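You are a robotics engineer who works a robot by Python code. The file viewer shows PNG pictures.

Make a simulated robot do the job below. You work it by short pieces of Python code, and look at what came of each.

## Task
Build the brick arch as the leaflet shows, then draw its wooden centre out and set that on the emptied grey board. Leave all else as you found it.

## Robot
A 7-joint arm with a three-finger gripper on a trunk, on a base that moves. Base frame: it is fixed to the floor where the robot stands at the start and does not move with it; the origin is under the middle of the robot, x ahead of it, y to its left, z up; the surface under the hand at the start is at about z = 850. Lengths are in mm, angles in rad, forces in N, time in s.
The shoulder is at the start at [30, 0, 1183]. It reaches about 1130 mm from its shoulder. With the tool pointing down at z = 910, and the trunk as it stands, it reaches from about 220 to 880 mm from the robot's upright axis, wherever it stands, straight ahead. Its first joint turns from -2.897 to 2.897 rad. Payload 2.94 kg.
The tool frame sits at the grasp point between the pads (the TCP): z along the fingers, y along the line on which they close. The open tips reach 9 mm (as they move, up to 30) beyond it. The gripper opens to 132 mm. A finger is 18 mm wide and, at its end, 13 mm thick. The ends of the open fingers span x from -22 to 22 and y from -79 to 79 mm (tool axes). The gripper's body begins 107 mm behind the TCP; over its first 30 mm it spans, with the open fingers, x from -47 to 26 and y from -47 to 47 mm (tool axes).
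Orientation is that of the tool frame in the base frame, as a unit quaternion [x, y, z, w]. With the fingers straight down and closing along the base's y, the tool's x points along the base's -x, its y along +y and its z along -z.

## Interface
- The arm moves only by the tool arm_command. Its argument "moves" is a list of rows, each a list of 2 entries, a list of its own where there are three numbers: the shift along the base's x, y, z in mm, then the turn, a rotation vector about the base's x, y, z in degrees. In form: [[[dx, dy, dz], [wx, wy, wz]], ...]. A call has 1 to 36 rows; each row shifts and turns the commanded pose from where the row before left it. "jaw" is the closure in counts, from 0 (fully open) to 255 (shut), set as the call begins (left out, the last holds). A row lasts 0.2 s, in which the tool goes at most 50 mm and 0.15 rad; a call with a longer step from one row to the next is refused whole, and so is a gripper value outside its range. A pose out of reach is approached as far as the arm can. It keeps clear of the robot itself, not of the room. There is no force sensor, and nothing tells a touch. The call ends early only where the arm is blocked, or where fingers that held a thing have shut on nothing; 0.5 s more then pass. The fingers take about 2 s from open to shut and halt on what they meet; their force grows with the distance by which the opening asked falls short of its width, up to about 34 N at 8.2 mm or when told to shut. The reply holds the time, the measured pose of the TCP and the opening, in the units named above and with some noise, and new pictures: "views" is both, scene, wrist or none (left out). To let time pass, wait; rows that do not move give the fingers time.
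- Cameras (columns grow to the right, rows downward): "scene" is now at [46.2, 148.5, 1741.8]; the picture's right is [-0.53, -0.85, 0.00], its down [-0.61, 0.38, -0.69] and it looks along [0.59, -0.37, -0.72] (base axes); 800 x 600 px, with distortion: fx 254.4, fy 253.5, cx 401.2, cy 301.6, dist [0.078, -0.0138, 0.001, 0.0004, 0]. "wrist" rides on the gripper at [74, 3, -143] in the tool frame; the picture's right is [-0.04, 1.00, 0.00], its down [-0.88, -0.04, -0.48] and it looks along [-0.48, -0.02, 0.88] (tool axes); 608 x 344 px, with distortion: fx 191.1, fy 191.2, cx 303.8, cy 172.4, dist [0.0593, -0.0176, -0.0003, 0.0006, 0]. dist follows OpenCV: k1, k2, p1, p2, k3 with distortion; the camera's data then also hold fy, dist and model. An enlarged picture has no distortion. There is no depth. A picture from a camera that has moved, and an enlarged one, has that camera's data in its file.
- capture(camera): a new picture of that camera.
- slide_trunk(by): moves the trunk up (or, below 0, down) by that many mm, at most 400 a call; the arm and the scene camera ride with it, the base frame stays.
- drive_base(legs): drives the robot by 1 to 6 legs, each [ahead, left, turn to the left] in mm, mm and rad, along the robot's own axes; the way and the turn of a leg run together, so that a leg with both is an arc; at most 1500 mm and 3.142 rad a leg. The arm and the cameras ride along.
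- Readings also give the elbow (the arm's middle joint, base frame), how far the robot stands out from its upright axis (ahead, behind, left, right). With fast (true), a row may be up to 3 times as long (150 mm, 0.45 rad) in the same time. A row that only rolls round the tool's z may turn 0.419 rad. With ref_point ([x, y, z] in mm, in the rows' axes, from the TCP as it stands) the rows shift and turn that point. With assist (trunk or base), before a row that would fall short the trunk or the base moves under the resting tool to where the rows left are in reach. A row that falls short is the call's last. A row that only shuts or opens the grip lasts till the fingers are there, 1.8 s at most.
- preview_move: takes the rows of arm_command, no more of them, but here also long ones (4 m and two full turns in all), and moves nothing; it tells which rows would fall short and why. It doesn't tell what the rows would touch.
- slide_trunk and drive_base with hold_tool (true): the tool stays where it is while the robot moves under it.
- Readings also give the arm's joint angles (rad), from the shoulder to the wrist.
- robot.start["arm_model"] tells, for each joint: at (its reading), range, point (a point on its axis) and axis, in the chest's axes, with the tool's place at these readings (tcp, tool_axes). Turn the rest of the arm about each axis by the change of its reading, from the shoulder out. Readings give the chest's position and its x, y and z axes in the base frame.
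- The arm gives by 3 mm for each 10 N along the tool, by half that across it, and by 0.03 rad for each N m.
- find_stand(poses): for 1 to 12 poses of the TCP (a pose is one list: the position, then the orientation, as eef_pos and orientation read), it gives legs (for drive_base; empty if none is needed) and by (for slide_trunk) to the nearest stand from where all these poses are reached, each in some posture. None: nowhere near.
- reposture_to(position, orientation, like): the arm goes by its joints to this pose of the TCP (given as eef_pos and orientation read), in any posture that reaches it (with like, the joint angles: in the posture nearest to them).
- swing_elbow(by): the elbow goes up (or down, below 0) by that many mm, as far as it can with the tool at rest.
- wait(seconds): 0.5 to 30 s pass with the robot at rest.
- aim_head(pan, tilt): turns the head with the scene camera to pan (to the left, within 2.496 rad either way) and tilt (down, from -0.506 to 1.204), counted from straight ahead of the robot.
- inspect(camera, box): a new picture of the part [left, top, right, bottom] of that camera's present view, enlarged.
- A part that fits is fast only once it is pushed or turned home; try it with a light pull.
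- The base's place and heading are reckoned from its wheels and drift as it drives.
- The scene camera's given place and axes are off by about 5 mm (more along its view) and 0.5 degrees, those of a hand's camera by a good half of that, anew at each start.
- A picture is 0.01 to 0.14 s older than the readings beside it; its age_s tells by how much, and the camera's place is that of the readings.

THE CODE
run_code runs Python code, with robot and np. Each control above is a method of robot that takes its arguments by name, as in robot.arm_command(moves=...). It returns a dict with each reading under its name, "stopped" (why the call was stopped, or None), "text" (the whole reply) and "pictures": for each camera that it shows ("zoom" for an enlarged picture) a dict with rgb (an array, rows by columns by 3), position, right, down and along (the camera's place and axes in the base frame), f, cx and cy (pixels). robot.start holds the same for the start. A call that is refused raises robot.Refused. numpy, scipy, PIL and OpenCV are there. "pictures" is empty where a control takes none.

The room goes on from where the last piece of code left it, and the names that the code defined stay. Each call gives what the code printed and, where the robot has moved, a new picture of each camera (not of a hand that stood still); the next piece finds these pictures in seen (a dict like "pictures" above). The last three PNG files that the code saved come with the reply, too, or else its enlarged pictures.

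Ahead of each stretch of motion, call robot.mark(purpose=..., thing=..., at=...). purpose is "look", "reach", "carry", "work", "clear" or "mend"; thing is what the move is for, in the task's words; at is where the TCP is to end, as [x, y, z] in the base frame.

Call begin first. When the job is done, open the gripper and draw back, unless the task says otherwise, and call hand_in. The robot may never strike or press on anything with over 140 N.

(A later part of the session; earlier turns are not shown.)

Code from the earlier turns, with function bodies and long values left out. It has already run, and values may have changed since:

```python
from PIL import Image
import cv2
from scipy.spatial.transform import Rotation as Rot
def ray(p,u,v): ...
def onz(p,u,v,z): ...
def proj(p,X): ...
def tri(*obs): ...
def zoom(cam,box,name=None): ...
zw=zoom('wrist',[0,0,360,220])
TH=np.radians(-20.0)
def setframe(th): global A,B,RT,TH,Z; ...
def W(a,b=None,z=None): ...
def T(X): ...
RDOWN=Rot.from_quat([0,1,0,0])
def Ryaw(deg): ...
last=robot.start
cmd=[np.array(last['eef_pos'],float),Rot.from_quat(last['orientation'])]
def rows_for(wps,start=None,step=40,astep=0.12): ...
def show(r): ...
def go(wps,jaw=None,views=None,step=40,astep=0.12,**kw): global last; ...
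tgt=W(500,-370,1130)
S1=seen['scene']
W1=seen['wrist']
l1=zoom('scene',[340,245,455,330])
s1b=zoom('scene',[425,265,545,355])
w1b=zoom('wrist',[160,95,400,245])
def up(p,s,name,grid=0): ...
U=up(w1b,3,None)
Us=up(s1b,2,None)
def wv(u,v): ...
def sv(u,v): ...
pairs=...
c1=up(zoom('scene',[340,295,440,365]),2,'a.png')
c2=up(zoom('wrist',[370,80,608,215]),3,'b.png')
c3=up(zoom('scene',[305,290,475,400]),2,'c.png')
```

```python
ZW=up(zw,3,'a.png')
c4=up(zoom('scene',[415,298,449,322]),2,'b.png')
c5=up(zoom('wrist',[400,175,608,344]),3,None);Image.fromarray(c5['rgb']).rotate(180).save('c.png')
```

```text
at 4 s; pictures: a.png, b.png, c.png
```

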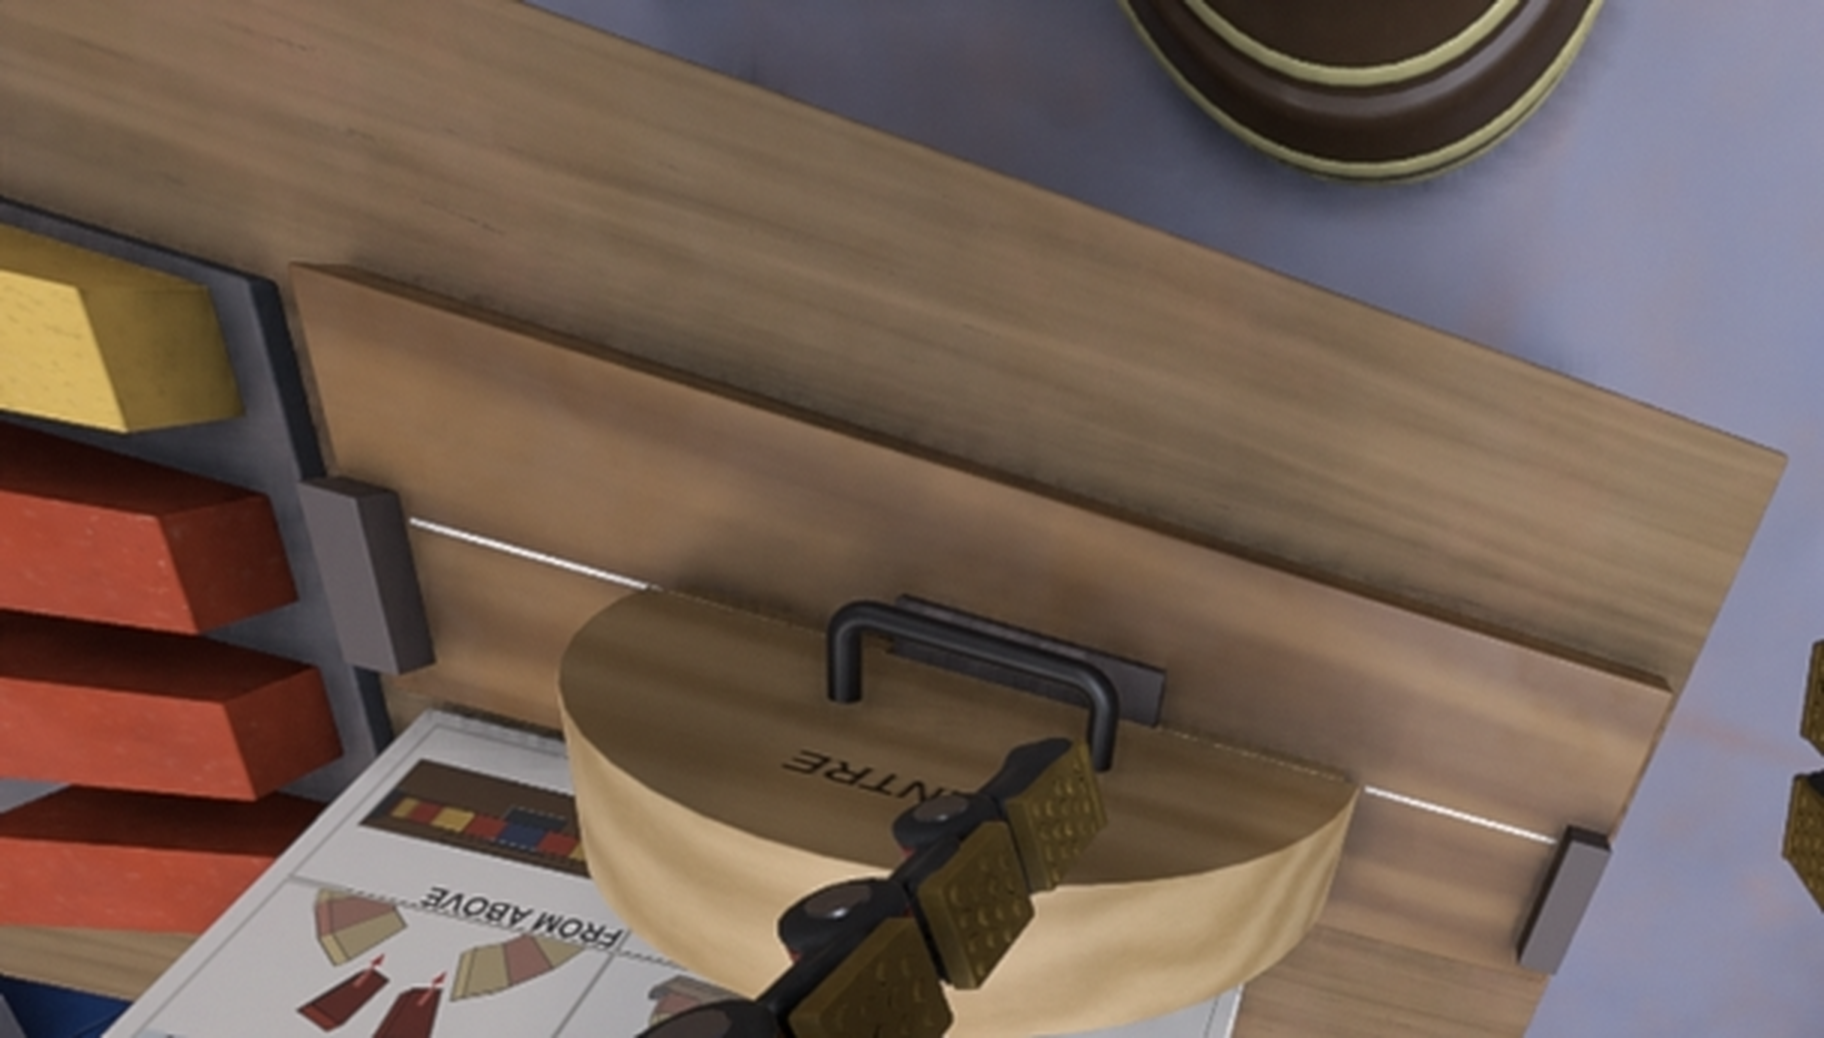

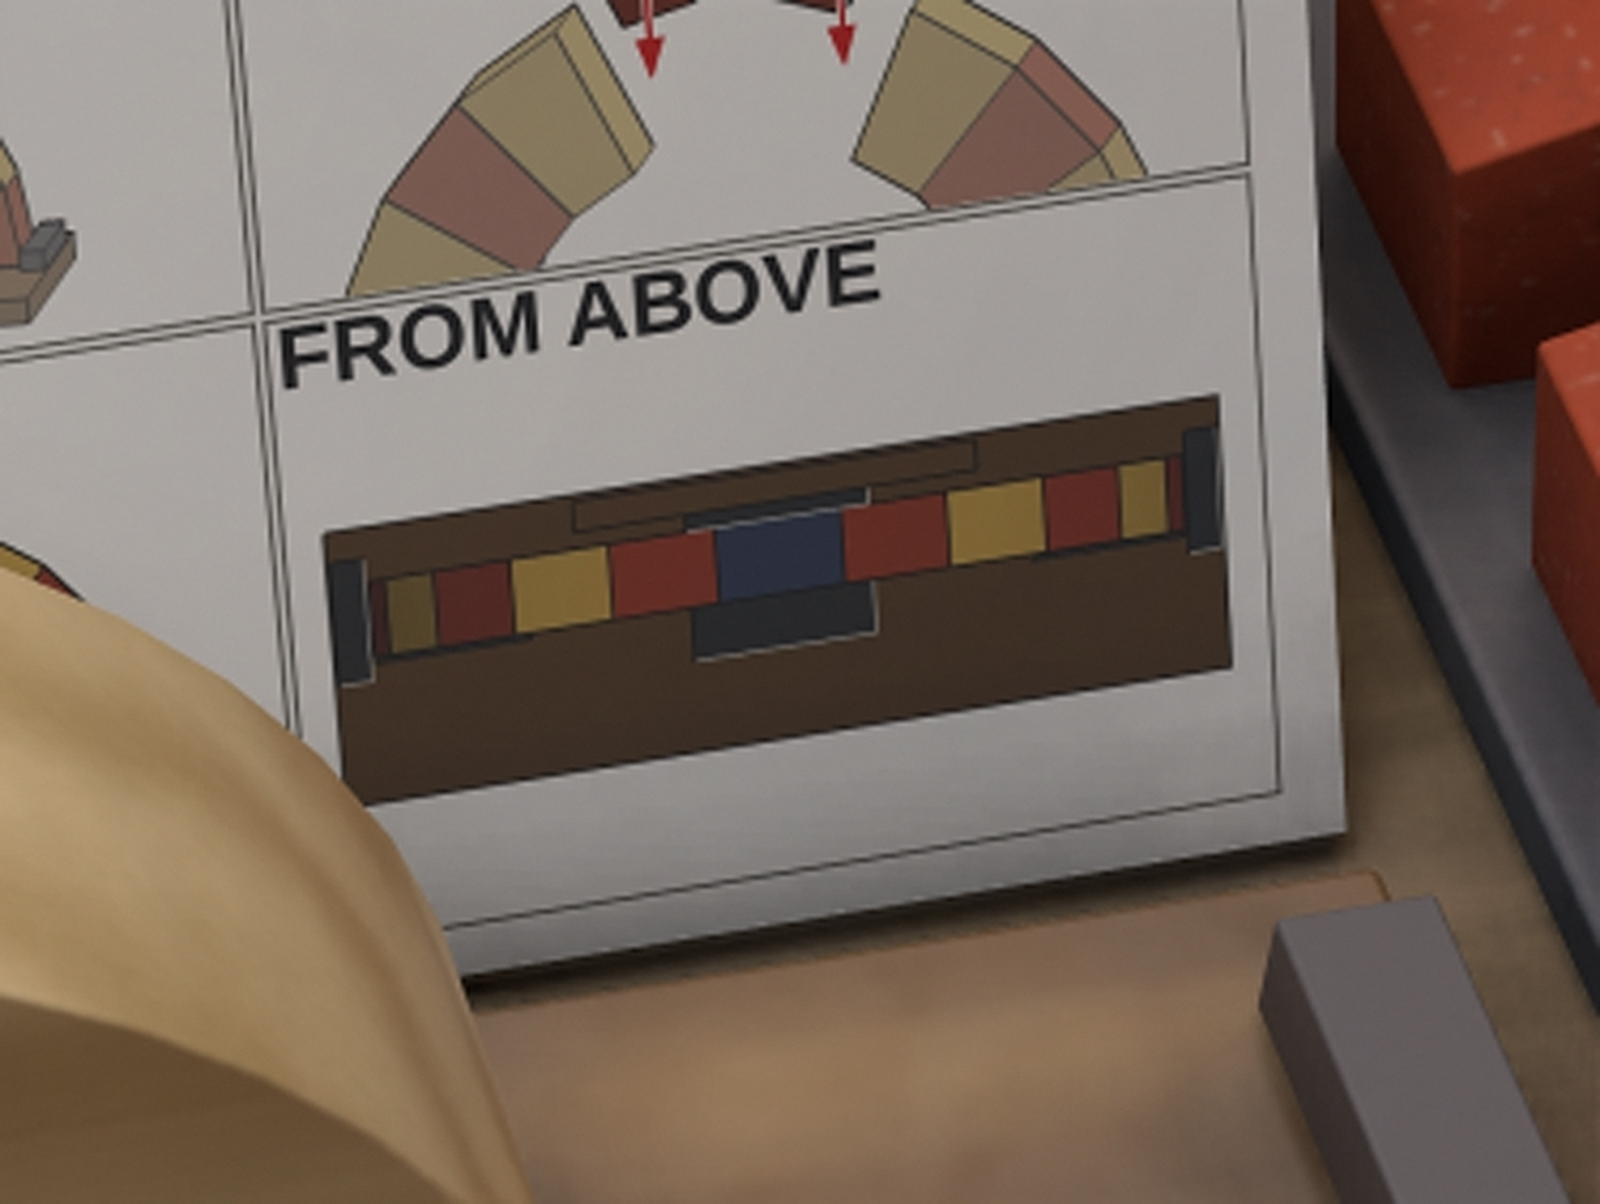

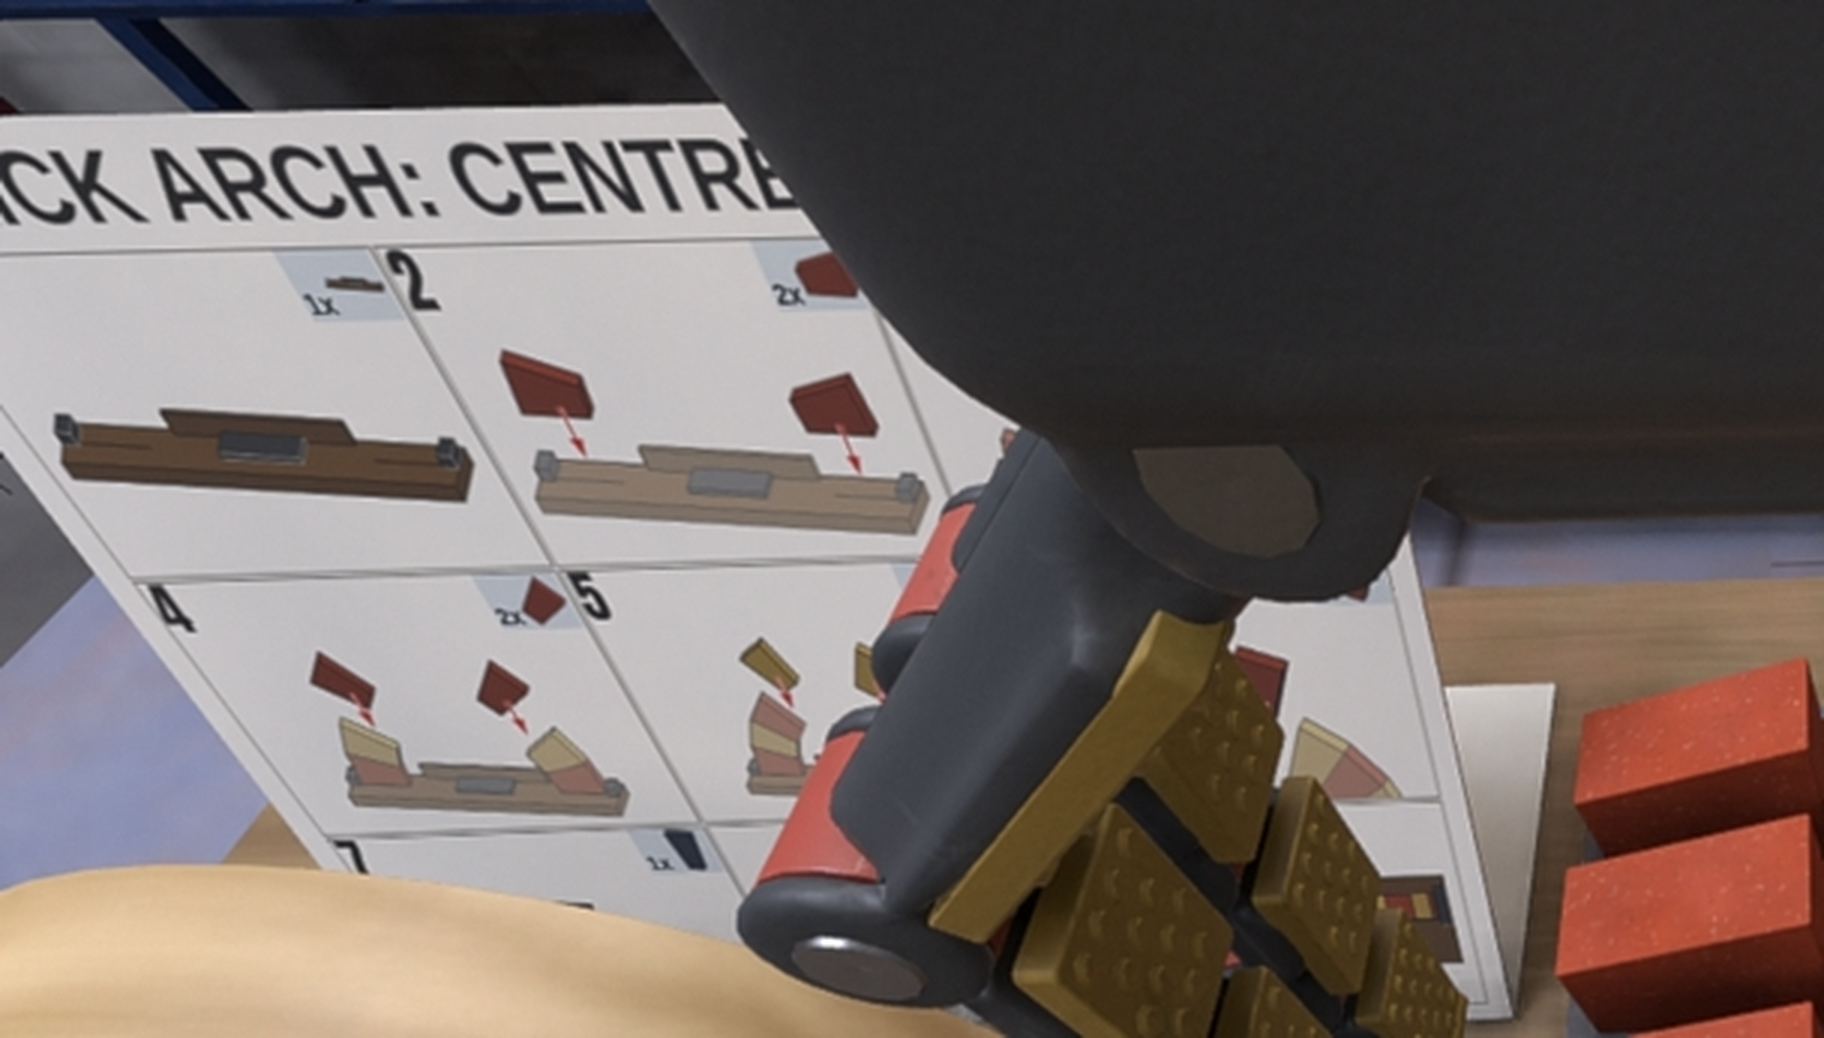

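```python
from scipy.optimize import least_squares
AL=np.pi/11
P={};PR={}
def par(n,v,s=None):
    P[n]=float(v)
    if s is not None: PR[n]=(float(v),s)
for i in range(3):
    par(f'sr{i}',0,0.4);par(f'st{i}',0,[4,4,8][i]);par(f'wr{i}',0,0.25);par(f'wt{i}',0,[2,2,4][i])
for n,v in dict(a0=573,b0=72,zp=868,yaw=0,li=160,lo=262,pf=-100,pb=90,pw=285,si=265,so=285,sf=-12,sb=68,sh=20,plw=60,plf=-40,plh=8,cf=-12,cb=68,r0=160,L=100,D=50,LK=130,zb=858).items(): par(n,v,30)
par('zt',850,3)
OBS=[]
def shot(n,sr=0.06,st=0.4):
    if n+'r0' not in P:
        for i in range(3): par(f'{n}r{i}',0,sr);par(f'{n}t{i}',0,st)
def corr(p,kind,sh=None,Q=None):
    Q=Q or P
    rv=np.array([Q[f'{kind}r{i}'] for i in range(3)]);t=np.array([Q[f'{kind}t{i}'] for i in range(3)])
    if sh: rv=rv+[Q[f'{sh}r{i}'] for i in range(3)];t=t+[Q[f'{sh}t{i}'] for i in range(3)]
    M=np.stack([p['right'],p['down'],p['along']],1)
    M2=M@cv2.Rodrigues(np.radians(rv))[0]
    q=dict(p);q['position']=p['position']+M@t;q['right'],q['down'],q['along']=M2.T
    return q
def rz(d):
    c,s=np.cos(np.radians(d)),np.sin(np.radians(d));return np.array([[c,-s,0],[s,c,0],[0,0,1]])
def archpt(e):
    co=compile(e,'e','eval')
    return lambda Q: W(rz(Q['yaw'])@np.array(eval(co,{},Q),float)+[Q['a0'],Q['b0'],Q['zp']])
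def blocal(c,Q,key=False):
    # c: f/b, b/t, n/w ; origin at bottom narrow edge's middle
    r=Q['r0']+((Q['LK'] if key else Q['L']) if c[2]=='w' else 0);an=AL if c[1]=='t' else 0
    return np.array([Q['D']/2*(1 if c[0]=='b' else -1),-(r*np.cos(an)-Q['r0']),r*np.sin(an)])
def brickpt(n,c): return lambda Q: W(rz(Q[n+'y'])@blocal(c,Q,n=='B32')+[Q[n+'a'],Q[n+'b'],Q['zb']])
def freept(n,X=None):
    if X is not None:
        for i in range(3): par(f'{n}{i}',X[i],300)
    return lambda Q: W([Q[f'{n}{i}'] for i in range(3)])
def ob(p,kind,sh,f,u,v,name,sig=2.): shot(sh);OBS.append((p,kind,sh,f,np.array([u,v],float),name,sig))
for i in range(4):
    for j in range(3):
        if (i,j)!=(3,1): n=f'B{i}{j}';par(n+'a',530+84*i,50);par(n+'b',-257-125*j,50);par(n+'y',0,3)
wo={'B00':dict(fbn=(1450,81),fbw=(1114,95),ftn=(1509,107),ftw=(1160,146),btn=(1492,283),btw=(1163,331)),
'B01':dict(fbn=(1040,99),fbw=(713,113),ftn=(1060,127),ftw=(683,171),btn=(1067,301),btw=(717,350)),
'B02':dict(fbn=(639,117),fbw=(319,131),ftn=(619,149),ftw=(217,190),btn=(652,319),btw=(278,367)),
'B10':dict(fbn=(1424,339),fbw=(1120,352),ftn=(1478,388),ftw=(1165,437),btn=(1465,533),btw=(1168,590)),
'B11':dict(fbn=(1054,354),fbw=(754,367),ftn=(1074,403),ftw=(737,458),btn=(1080,546),btw=(763,604)),
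'B12':dict(fbn=(689,370),fbw=(393,381),ftn=(672,420),ftw=(317,472),btn=(701,561)),
'B20':dict(fbn=(1409,555),fbw=(1127,566),ftn=(1454,618),ftw=(1168,678),btn=(1444,740),btw=(1170,802)),
'B21':dict(fbn=(1064,568),ftn=(1084,629),ftw=(779,690),btn=(1089,750),btw=(801,812)),
'B22':dict(fbn=(729,580),ftn=(718,645),btn=(743,763),btw=(440,826)),
'B30':dict(fbn=(1398,754),fbw=(1133,748),ftn=(1432,811),ftw=(1171,876),btn=(1423,913),btw=(1172,976)),
'B32':dict(fbn=(765,759),ftn=(759,832),ftw=(389,913),btn=(778,931),btw=(428,1014))}
del wo['B30']['fbn']
for n,d in wo.items():
    for c,(u,v) in d.items(): ob(U,'w','W1',brickpt(n,c),u,v*1038/1032,n+c)
so={'B00':dict(fbn=(640,1093),fbw=(945,1040),ftn=(651,1013),ftw=(978,903),btn=(589,883),btw=(904,775),bbn=(582,962)),
'B10':dict(fbn=(542,882),ftn=(548,799),ftw=(857,692),btn=(493,682),btw=(790,579)),
'B20':dict(fbn=(452,691),ftn=(456,607),ftw=(748,506),btn=(405,499),btw=(689,402)),
'B30':dict(fbn=(370,517),ftn=(372,433),ftw=(651,336),btn=(326,338),btw=(597,241)),
'B01':dict(fbn=(1010,1027),ftn=(1031,947),btn=(958,820)),
'B11':dict(ftn=(911,740),ftw=(1217,634),btn=(845,625),btw=(1141,524)),
'B21':dict(ftn=(803,553),btn=(742,449)),'B22':dict(ftn=(1138,501),btw=(1349,305)),'B12':dict(btn=(1186,571)),'B32':dict(btn=(965,242),ftw=(1368,214))}
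for n,d in so.items():
    for c,(u,v) in d.items(): ob(Us,'s','S1',brickpt(n,c),u,v*1204/1200,n+c)
for n,d in {'B00':dict(fbn=(206,286),bbn=(244,415),ftn=(79,288),btn=(127,432)),'B10':dict(fbn=(265,493),bbn=(298,600),ftn=(157,516),btn=(198,634)),'B20':dict(fbn=(318,667),bbn=(344,757),ftn=(222,701),btn=(255,800))}.items():
    for c,(u,v) in d.items(): ob(ZW,'w','W0',brickpt(n,c),u,v,n+c)
for e,uv in {'0,lo,0':(154,712),'0,li,0':(399,670),'0,-li,0':(1150,542),'0,-lo,0':(1367,505),'pf,pw,0':(87,928),'pf,-pw,0':(1496,671),'pb,pw,0':(96,551),'pb,-pw,0':(1355,350),'pf,pw,zt-zp':(100,954),'pf,-pw,zt-zp':(1488,697),
 'sf,so,sh':(83,723),'sf,si,sh':(139,713),'sb,si,sh':(139,555),'sb,so,sh':(88,562),'sf,si,0':(147,736),'sf,-si,sh':(1387,502),'sf,-so,sh':(1433,494),'sb,-si,sh':(1329,362),'sb,-so,sh':(1372,356),'sf,-si,0':(1382,523),
 'plf,plw,0':(656,690),'plf,-plw,0':(933,642)}.items(): ob(c3,'s','S1',archpt(e),*uv,e)
for e,uv in {'0,lo,0':(1553,840),'0,li,0':(1367,789),'0,-lo,0':(411,520),'pf,pw,0':(1671,692),'pf,-pw,0':(291,264),'sf,-so,sh':(299,482),'sf,-si,sh':(357,498),'sb,-si,sh':(398,674),'sb,-si,0':(434,662),'sf,-si,0':(396,490),
 'sf,so,sh':(1610,851),'sf,si,sh':(1569,840),'sb,so,sh':(1555,975),'sb,si,sh':(1518,964),'plf,plw,plh':(1165,672)}.items(): ob(ZW,'w','W0',archpt(e),*uv,e)
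for e,uv in {'0,-li,0':(533,438),'pf,-pw,0':(130,111),'pf,-pw,zt-zp':(102,99),'plf,-plw,plh':(980,312),'plf,-plw,0':(958,308)}.items(): ob(c2,'w','W1',archpt(e),*uv,e)
f=freept('lfBR',[680,-200,850]);ob(c3,'s','S1',f,1349,338,'lfBR');ob(ZW,'w','W0',f,428,709,'lfBR');ob(U,'w','W1',f,1503,572*1038/1032,'lfBR')
def solve(names=None,obs=None,verbose=True):
    obs=obs or OBS;names=names or list(P)
    def res(x):
        Q=dict(P);Q.update(zip(names,x));cache={};out=[]
        for p,k,sh,f,uv,nm,sig in obs:
            if id(p) not in cache: cache[id(p)]=corr(p,k,sh,Q)
            out.append((proj(cache[id(p)],f(Q))[0]-uv)/sig)
        return np.concatenate(out+[[(Q[n]-PR[n][0])/PR[n][1] for n in names if n in PR]])
    s=least_squares(res,[P[n] for n in names],loss='soft_l1',f_scale=2,max_nfev=25);P.update(zip(names,map(float,s.x)))
    sd=np.sqrt(np.diag(np.linalg.inv(s.jac.T@s.jac)));rr=res(s.x)[:2*len(obs)].reshape(-1,2)
    if verbose:
        print('rms',np.sqrt((rr**2).mean()));print([(o[2],o[5],(e*o[6]).round(1).tolist()) for o,e in zip(obs,rr) if np.abs(e).max()>2])
        print(', '.join(f'{n}={P[n]:.2f}±{d:.2f}' for n,d in zip(names,sd)))
import time;t0=time.time();solve();print(time.time()-t0)
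```

```text
rms 0.5185596620327244
[('W0', 'pf,-pw,0', [-4.1, -1.1])]
sr0=-0.10±0.13, st0=4.39±2.53, wr0=0.20±0.11, wt0=0.96±1.89, sr1=0.31±0.13, st1=3.04±2.54, wr1=-0.29±0.09, wt1=1.25±1.96, sr2=-0.33±0.10, st2=3.89±2.38, wr2=0.05±0.10, wt2=-0.80±2.45, a0=571.31±2.60, b0=67.93±2.20, zp=871.87±2.41, yaw=-0.15±0.11, li=161.93±0.52, lo=261.28±0.73, pf=-91.31±0.49, pb=86.03±0.91, pw=286.00±0.64, si=264.33±0.66, so=285.04±0.73, sf=-11.15±0.51, sb=67.76±0.65, sh=16.64±0.60, plw=58.51±0.48, plf=-31.50±0.50, plh=6.63±0.78, cf=-12.00±30.00, cb=68.00±30.00, r0=154.22±1.04, L=99.91±0.27, D=49.33±0.20, LK=124.76±0.63, zb=861.12±2.42, zt=849.74±2.36, B00a=525.25±2.47, B00b=-262.10±2.08, B00y=-0.30±0.20, B01a=524.71±2.49, B01b=-383.94±2.11, B01y=-0.09±0.25, B02a=524.41±2.53, B02b=-505.73±2.21, B02y=-0.39±0.27, B10a=607.15±2.60, B10b=-262.51±2.18, B10y=0.00±0.24, B11a=606.73±2.63, B11b=-384.34±2.22, B11y=0.00±0.26, B12a=606.35±2.67, B12b=-506.31±2.31, B12y=-0.32±0.34, B20a=689.20±2.75, B20b=-262.68±2.28, B20y=-0.10±0.26, B21a=688.51±2.79, B21b=-384.91±2.32, B21y=-0.23±0.36, B22a=688.47±2.84, B22b=-506.77±2.42, B22y=-0.11±0.36, B30a=770.74±2.95, B30b=-263.18±2.39, B30y=-0.05±0.32, B32a=770.35±3.04, B32b=-507.07±2.54, B32y=-0.06±0.36, W1r0=0.00±0.06, W1t0=0.00±0.40, W1r1=-0.03±0.06, W1t1=-0.05±0.39, W1r2=-0.02±0.05, W1t2=0.15±0.39, S1r0=-0.00±0.06, S1t0=0.04±0.40, S1r1=0.01±0.06, S1t1=0.03±0.40, S1r2=-0.01±0.06, S1t2=0.01±0.40, W0r0=0.01±0.06, W0t0=0.04±0.40, W0r1=0.01±0.06, W0t1=0.10±0.40, W0r2=0.02±0.05, W0t2=-0.16±0.39, lfBR0=678.46±2.81, lfBR1=-225.07±2.34, lfBR2=852.99±2.56
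6.254256963729858
at 4 s; pictures: none, as the robot has not moved
```

```python
def AR(X): return (T(X)-[P['a0'],P['b0'],P['zp']])@rz(P['yaw'])
def AW(v): return W(rz(P['yaw'])@np.array(v,float)+[P['a0'],P['b0'],P['zp']])
def ona(p,u,v,a,ax=0):
    o,d=ray(p,u,v);o2=AR(o);d2=AR(o+d)-o2;return o2+d2*(a-o2[ax])/d2[ax]
C1=corr(c1,'s','S1');C2=corr(c2,'w','W1');C3=corr(c3,'s','S1');CW=corr(ZW,'w','W0');C5=corr(c5,'w','W1');L1=corr(up(l1,2,None),'s','S1')
print('feet',[ona(C1,*uv,0,2) for uv in [(176,963),(540,903),(1355,765)]],[ona(C2,*uv,0,2) for uv in [(585,415),(922,397)]])
for nm,o in {'cornerL':[(C1,135,943),(CW,1359,782)],'cornerR':[(C1,1389,731),(C2,580,428)],'notchL':[(C1,538,877),(C2,1408,392)],'hR':[(C1,974,686),(C2,1163,468),(CW,845,695)],'hL':[(C1,563,755),(C2,1594,451)],'C':[(C1,930,551),(C2,1490,561),(CW,780,771)],
 'barR':[(C1,990,812),(C2,1265,315),(CW,852,620)],'barL':[(C1,592,874),(C2,1680,303),(CW,1098,685)],
 'lf2':[(L1,566,295),(C5,1823-374,1037-247)],'lf5':[(L1,598,584),(C5,1823-555,1037-568)],'lf4':[(L1,148,648),(C5,1823-135,1037-580)],'lf7':[(L1,194,930),(C5,1823-325,1037-837)]}.items():
    X,e=tri(*o);print(nm,AR(X),e)
arc=[(135,943),(143,876),(170,800),(200,752),(260,683),(350,612),(450,555),(560,511),(700,472),(830,454),(930,451),(1080,464),(1200,500),(1290,550),(1345,600),(1378,660),(1389,731)]
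for cf in (-6,-8):
    pts=np.array([ona(C1,*uv,cf) for uv in arc]);print(np.c_[pts[:,1:],np.hypot(pts[:,1],pts[:,2])].T)
print('back',[ona(C1,*uv,62) for uv in [(830,229),(600,258),(1100,272)]],ona(C2,1700,945,62),ona(C2,1800,640,-7))
Image.fromarray(np.array(Image.fromarray(c1['rgb']).crop((100,400,900,1000)).resize((1600,1200),Image.LANCZOS))).save('a.png')
g1=up(zoom('scene',[485,255,545,315]),2,'b.png')
```

```text
feet [array([ -5.8, 149.7,   0. ]), array([-6.4, 60. ,  0. ]), array([  -6.9, -149.6,    0. ])] [array([  -5.7, -149. ,    0. ]), array([ -6.7, -58.1,   0. ])]
cornerL [-13.7 157.2  23.1] [0.4, 0.4]
cornerR [  -6.3 -157.7   11.8] [0.1, 0.1]
notchL [-6.1 59.7 11.1] [0.1, 0.1]
hR [ -6.8 -49.6  59.9] [0.8, 0.1, 0.7]
hL [-6.4 50.1 60.1] [0.3, 0.3]
C [ -6.1 -38.  117.4] [1.2, 0.5, 1.4]
barR [-42.7 -45.6  61.6] [0.6, 1.0, 1.5]
barL [-42.   47.5  60.7] [1.0, 0.3, 0.9]
lf2 [241.7 -16.3 213.9] [0.1, 0.1]
lf5 [198.1 -15.5 138.7] [0.1, 0.1]
lf4 [198.5 118.1 137.6] [0.2, 0.2]
lf7 [153.7 117.8  62.1] [0.1, 0.1]
[[ 158.   152.2  142.   132.9  116.4   93.8   70.    44.7   13.   -16.3
   -39.1  -74.  -103.2 -126.5 -141.9 -152.4 -157.9]
 [  11.9   39.3   67.9   84.6  106.9  127.6  142.3  151.7  157.6  156.8
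   152.3  139.2  118.7   93.9   70.3   43.    11.3]
 [ 158.4  157.2  157.4  157.5  158.   158.4  158.6  158.1  158.1  157.6
   157.3  157.6  157.3  157.6  158.3  158.4  158.3]]
[[ 157.7  152.   141.7  132.6  116.2   93.7   70.    44.8   13.2  -16.
   -38.7  -73.5 -102.6 -125.8 -141.1 -151.6 -157.1]
 [  14.9   42.1   70.7   87.3  109.6  130.2  144.8  154.2  160.1  159.3
   154.8  141.7  121.3   96.6   73.1   45.9   14.3]
 [ 158.4  157.7  158.4  158.8  159.7  160.4  160.8  160.5  160.6  160.1
   159.6  159.6  158.9  158.6  158.9  158.4  157.7]]
back [array([ 62. , -28.7, 155.6]), array([ 62. ,  25.7, 157.4]), array([ 62. , -94.8, 125.8])] [ 62.   -4.  158.6] [ -7.  -27.1 156.7]
at 4 s; pictures: a.png, b.png
```

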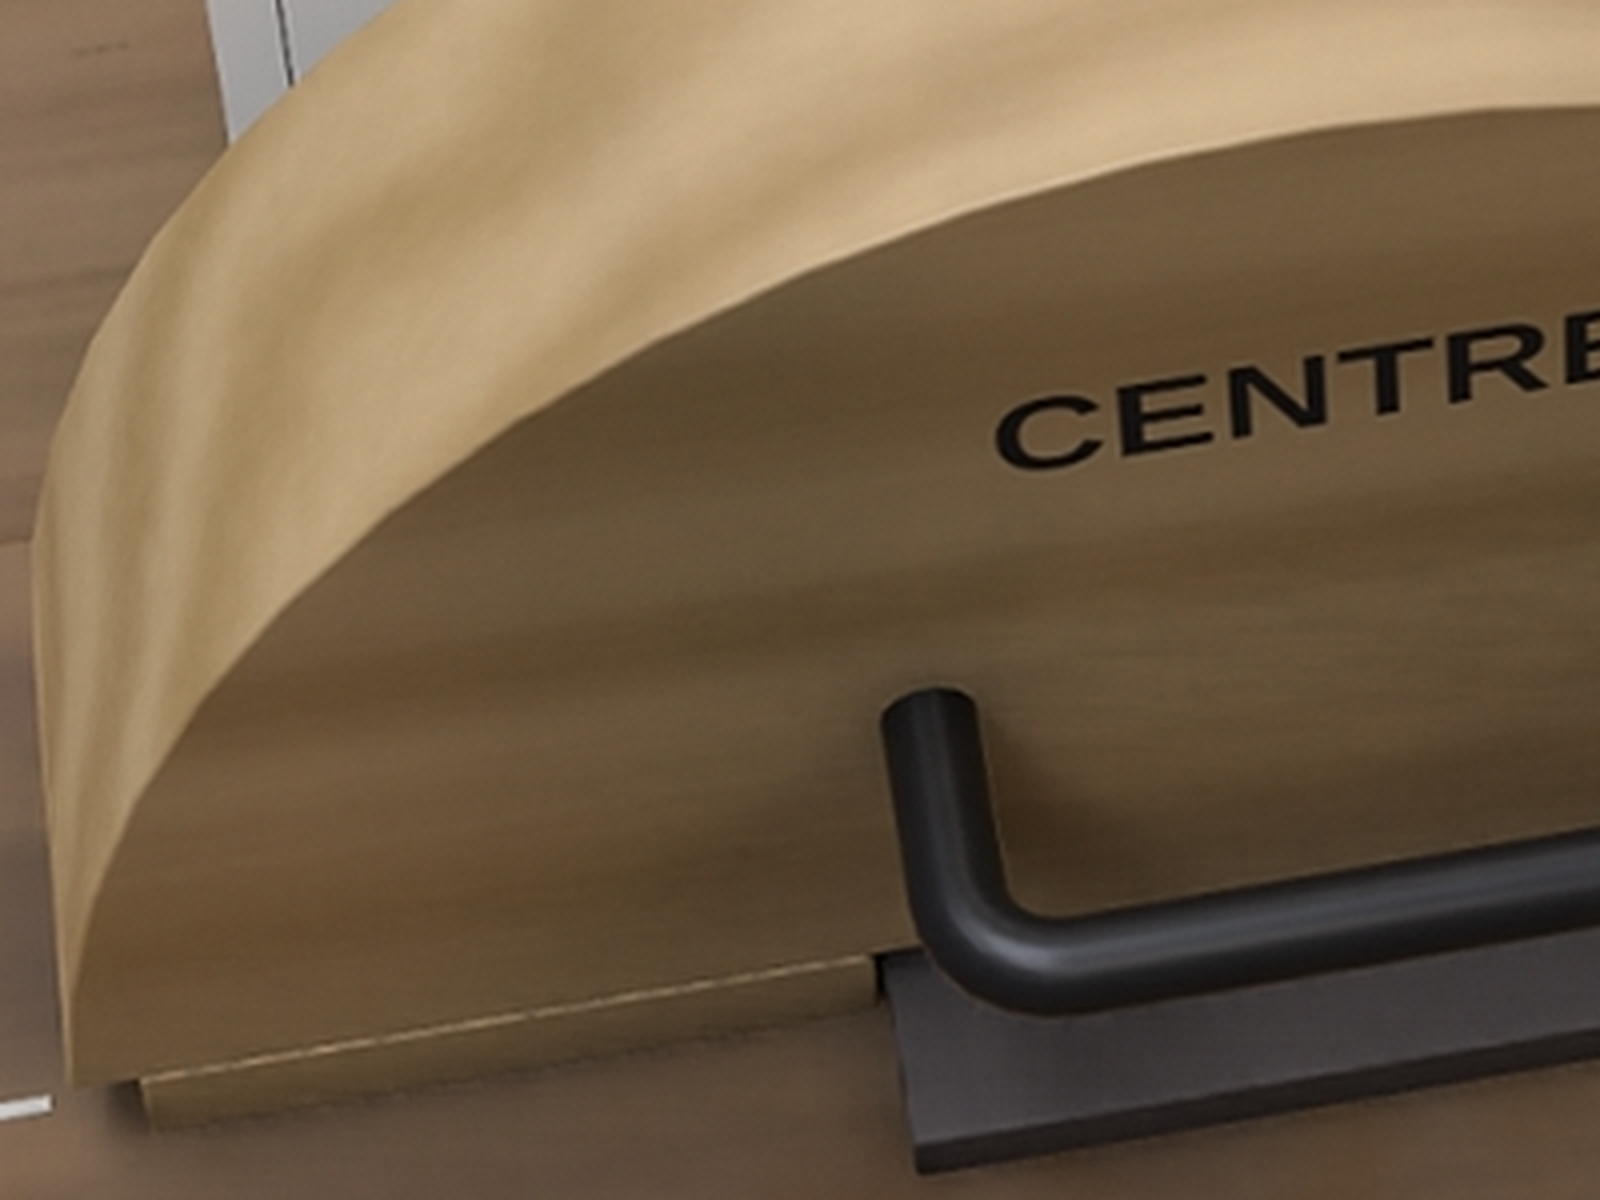

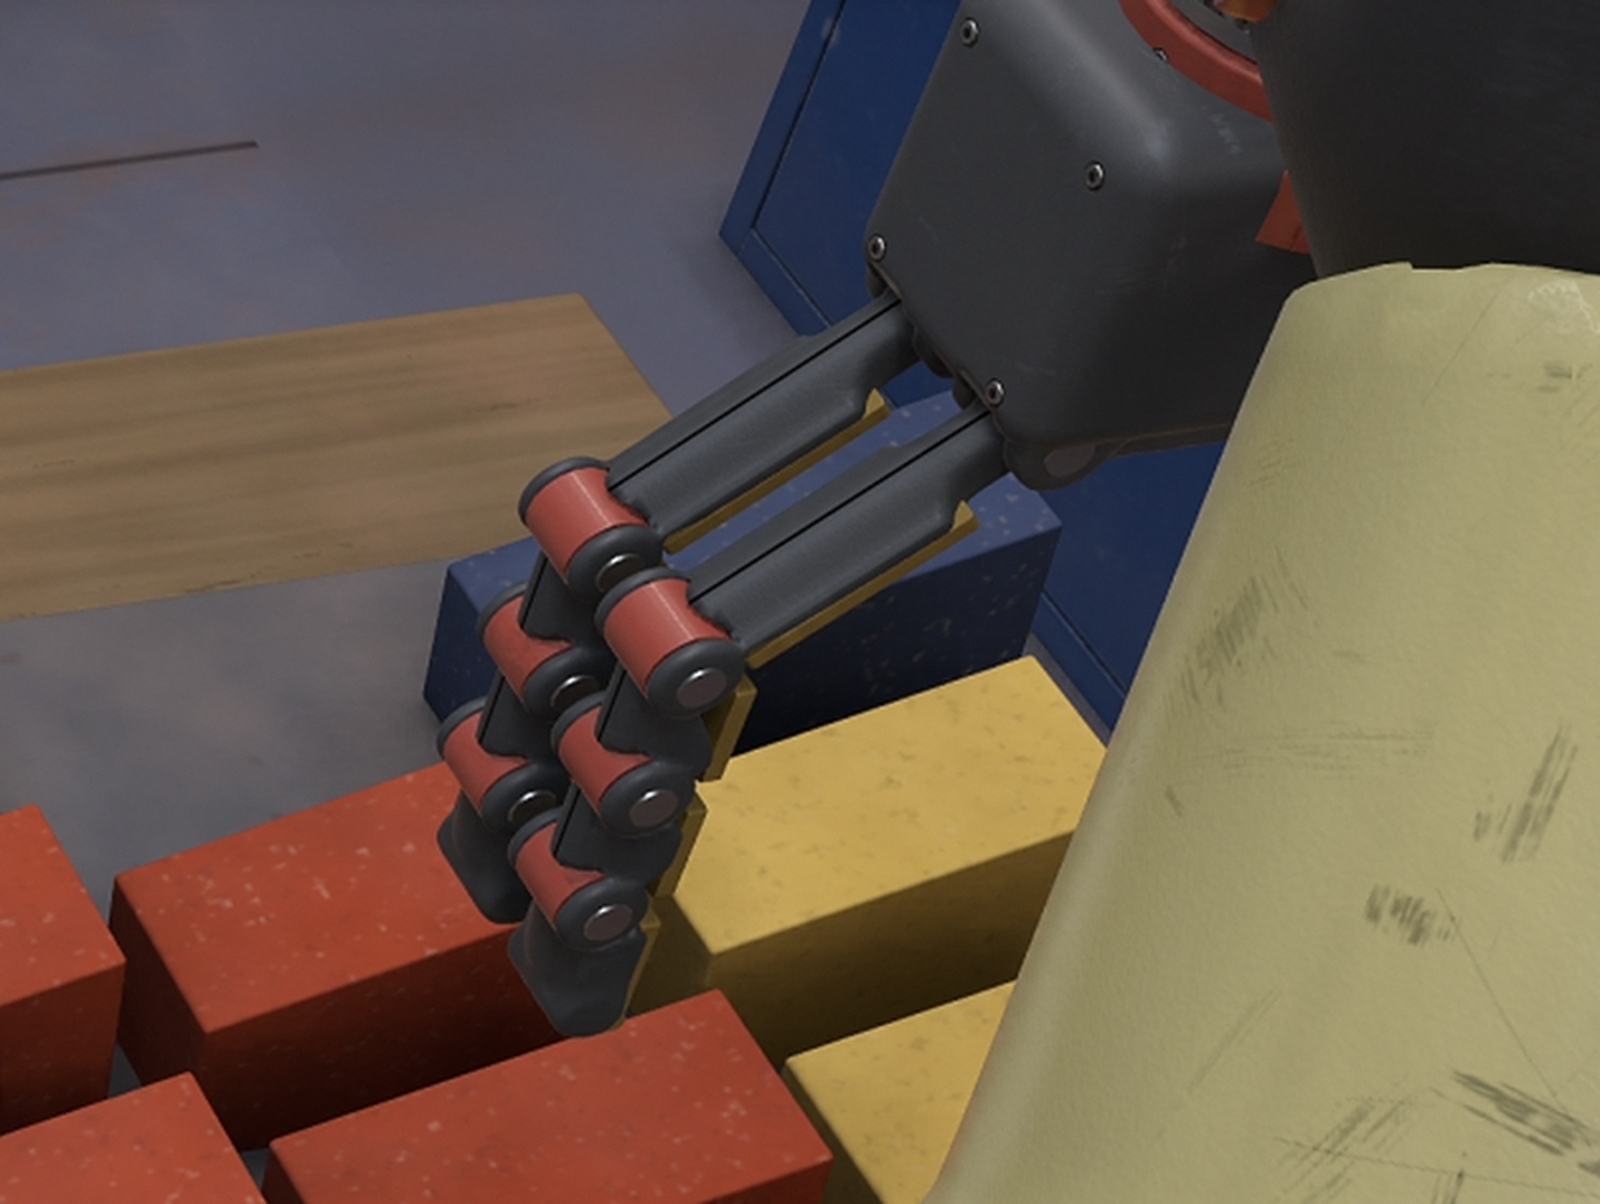

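```python
G1=corr(g1,'s','S1');Wc=corr(up(W1,3,None),'w','W1')
def toolframe(r=None):
    r=r or last;return np.array(r['eef_pos'],float),Rot.from_quat(r['orientation'])
def ontool(p,u,v,val,ax,r=None):
    e,R=toolframe(r);o,d=ray(p,u,v);o=R.inv().apply(o-e);d=R.inv().apply(d);return o+d*(val-o[ax])/d[ax]
print('joints scene',[ontool(G1,*uv,22,0) for uv in [(1065,457),(702,687),(654,805),(608,921),(622,1022),(660,922)]])
print('joints wrist',[ontool(C2,*uv,22,0) for uv in [(828,817),(548,625),(362,502)]])
print('pads wrist',[ontool(C2,*uv,21.5,0) for uv in [(107,423),(213,503),(248,535),(357,618),(408,665),(578,805)]])
AM=robot.start['arm_model']
def fk(q):
    p=np.array(AM['tcp']);R=np.array(AM['tool_axes']).T;w=np.array(AM['point'][5])
    for i in range(6,-1,-1):
        M=cv2.Rodrigues(np.array(AM['axis'][i])*(q[i]-AM['at'][i]))[0];o=np.array(AM['point'][i])
        p=o+M@(p-o);R=M@R
        if i<5:w=o+M@(w-o)
    return p,R,w
best=max((np.linalg.norm(fk([0,0,a,b,0,0,0])[2]-AM['point'][1]),a,b) for a in np.linspace(-.45,.5,20) for b in np.linspace(.035,.6,20));print(best)
def Rtool(phi,side=-1,yaw=0):
    f=np.radians(phi);z=np.array([0,np.sin(f),-np.cos(f)]);x=np.array([0,np.cos(f),np.sin(f)])
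    M=np.stack([x,np.cross(z,x),z],1)
    return Rot.from_matrix(RT@rz(yaw+(180 if side>0 else 0))@M)
def pose(p,R): return list(map(float,p))+list(map(float,R.as_quat()))
ps=[pose(W(770,-590,905),Rtool(60)),pose(W(688,-570,905),Rtool(35)),pose(W(599,281,915),Rtool(0,1)),pose(W(599,281,1060),Rtool(0,1)),pose(W(599,68,1260),Rtool(-20))]
print(robot.find_stand(poses=ps)['text'])
for st in [(0,-250),(40,-300),(50,-350),(50,-380)]:
    print(st,[round(float(np.hypot(np.linalg.norm(T(np.array(p[:3])-268*Rot.from_quat(p[3:]).apply([0,0,1]))[:2]-st)-28,(np.array(p[:3])-268*Rot.from_quat(p[3:]).apply([0,0,1]))[2]-1183))) for p in ps])
Sc=corr(S1,'s','S1');print(T(onz(Sc,312,414,850)),T(onz(Sc,480,379,850)),'crate',T(onz(Sc,620,558,150)),T(onz(Sc,692,536,150)),T(onz(Sc,620,558,0)),'leg',T(onz(Sc,349,469,0)))
print(last['text'])
```

```text
joints scene [array([  22. ,   28.4, -106.3]), array([ 22. ,  73.8, -67.7]), array([ 22. ,  73.3, -42.1]), array([ 22. ,  72.6, -15.7]), array([22. , 61.7, 10.6]), array([ 22. ,  62.8, -13.4])]
joints wrist [array([ 22. ,  81.1, -67. ]), array([ 22. ,  80.6, -39.2]), array([ 22. ,  79.6, -12. ])]
pads wrist [array([21.5, 65.4, 15.8]), array([21.5, 66.9, -9.4]), array([ 21.5,  66.7, -17.6]), array([ 21.5,  67.8, -35.6]), array([ 21.5,  67.5, -44. ]), array([ 21.5,  67.9, -63.9])]
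(np.float64(865.9725540587976), np.float64(-0.20000000000000004), np.float64(0.30263157894736836))
legs: None
by: None
(0, -250) [942, 809, 772, 786, 771]
(40, -300) [881, 749, 778, 792, 770]
(50, -350) [845, 714, 808, 821, 793]
(50, -380) [829, 699, 831, 844, 811]
[370.6 360.8 850. ] [ 371.3 -240.3  850. ] crate [-182.2 -774.2  150. ] [ -177.7 -1134.    150. ] [-198.8 -860.9    0. ] leg [380.8 351.8   0. ]
t: 4.0
eef_pos: [342.4, -520.5, 1132.1]
orientation: [0.176, 0.984, -0.002, 0.001]
width: 132.1
joint angles: [1.033, 0.269, 0.312, 1.484, 0.0, 1.068, -0.681]
elbow: [139.4, -185.0, 1564.2]
joints allow a turn about the tool's z of: [3.665, -2.269]
trunk travel left (down, up): [-247.0, 293.0]
robot x, y, heading: [1.4, -1.0, 0.002]
stands out: [401.0, 270.0, 270.0, 605.0]
chest position: [2.8, -2.6, 1183.2]
chest axes: [[1.0, 0.0, -0.0027], [0.0001, 1.0, 0.0027], [0.0027, -0.0027, 1.0]]
head pan, tilt: [-0.559, 0.806]
at 4 s; pictures: scene, wrist
```

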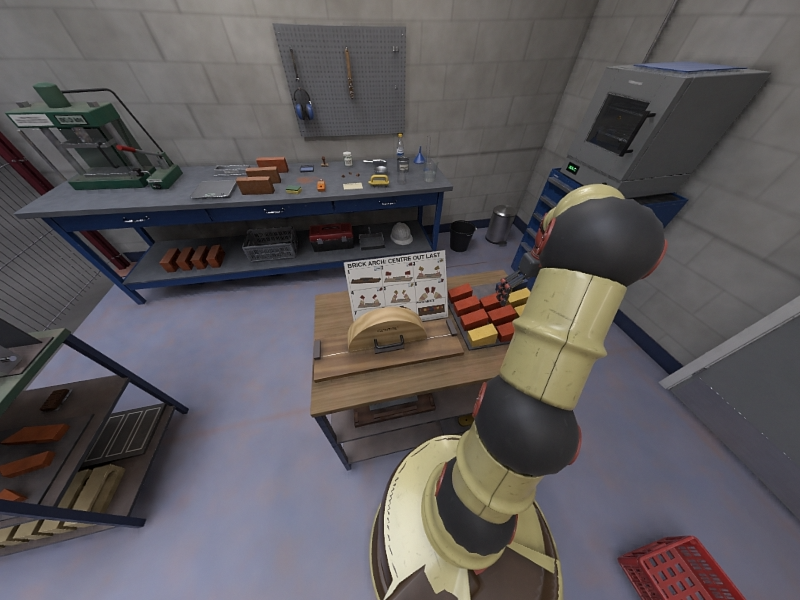

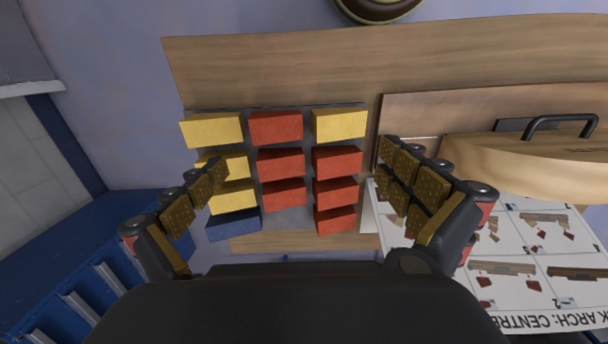

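```python
def sync(): cmd[:]=list(toolframe())
def BW(n,u,h): return W(rz(P['yaw'])@np.array([0,-u,h])+[P[n+'a'],P[n+'b'],P['zb']])
def RG(phi,side=-1): return Rtool(phi,side,P['yaw'])
g=BW('B01',51.5,42)
robot.mark(purpose='reach',thing='red brick',at=g.tolist())
sync();r=go([(g+Z*85,RG(8))],jaw=125,astep=0.14)
w2=up(zoom('wrist',[124,40,484,244]),3,'a.png');r2=last
s2=up(zoom('scene',[440,265,545,355]),2,'b.png')
```

```text
t 7.7 T [ 524.7 -435.   989.3] err [0.1 0.5 1.2] rerr [-0.1 -0.3  0.2] w 67.0 stop None q [1.124, 0.586, 0.339, 1.281, 0.12, 1.025, 0.726] trunk [-247.0, 293.0]
at 8 s; pictures: scene, wrist, a.png, b.png
```

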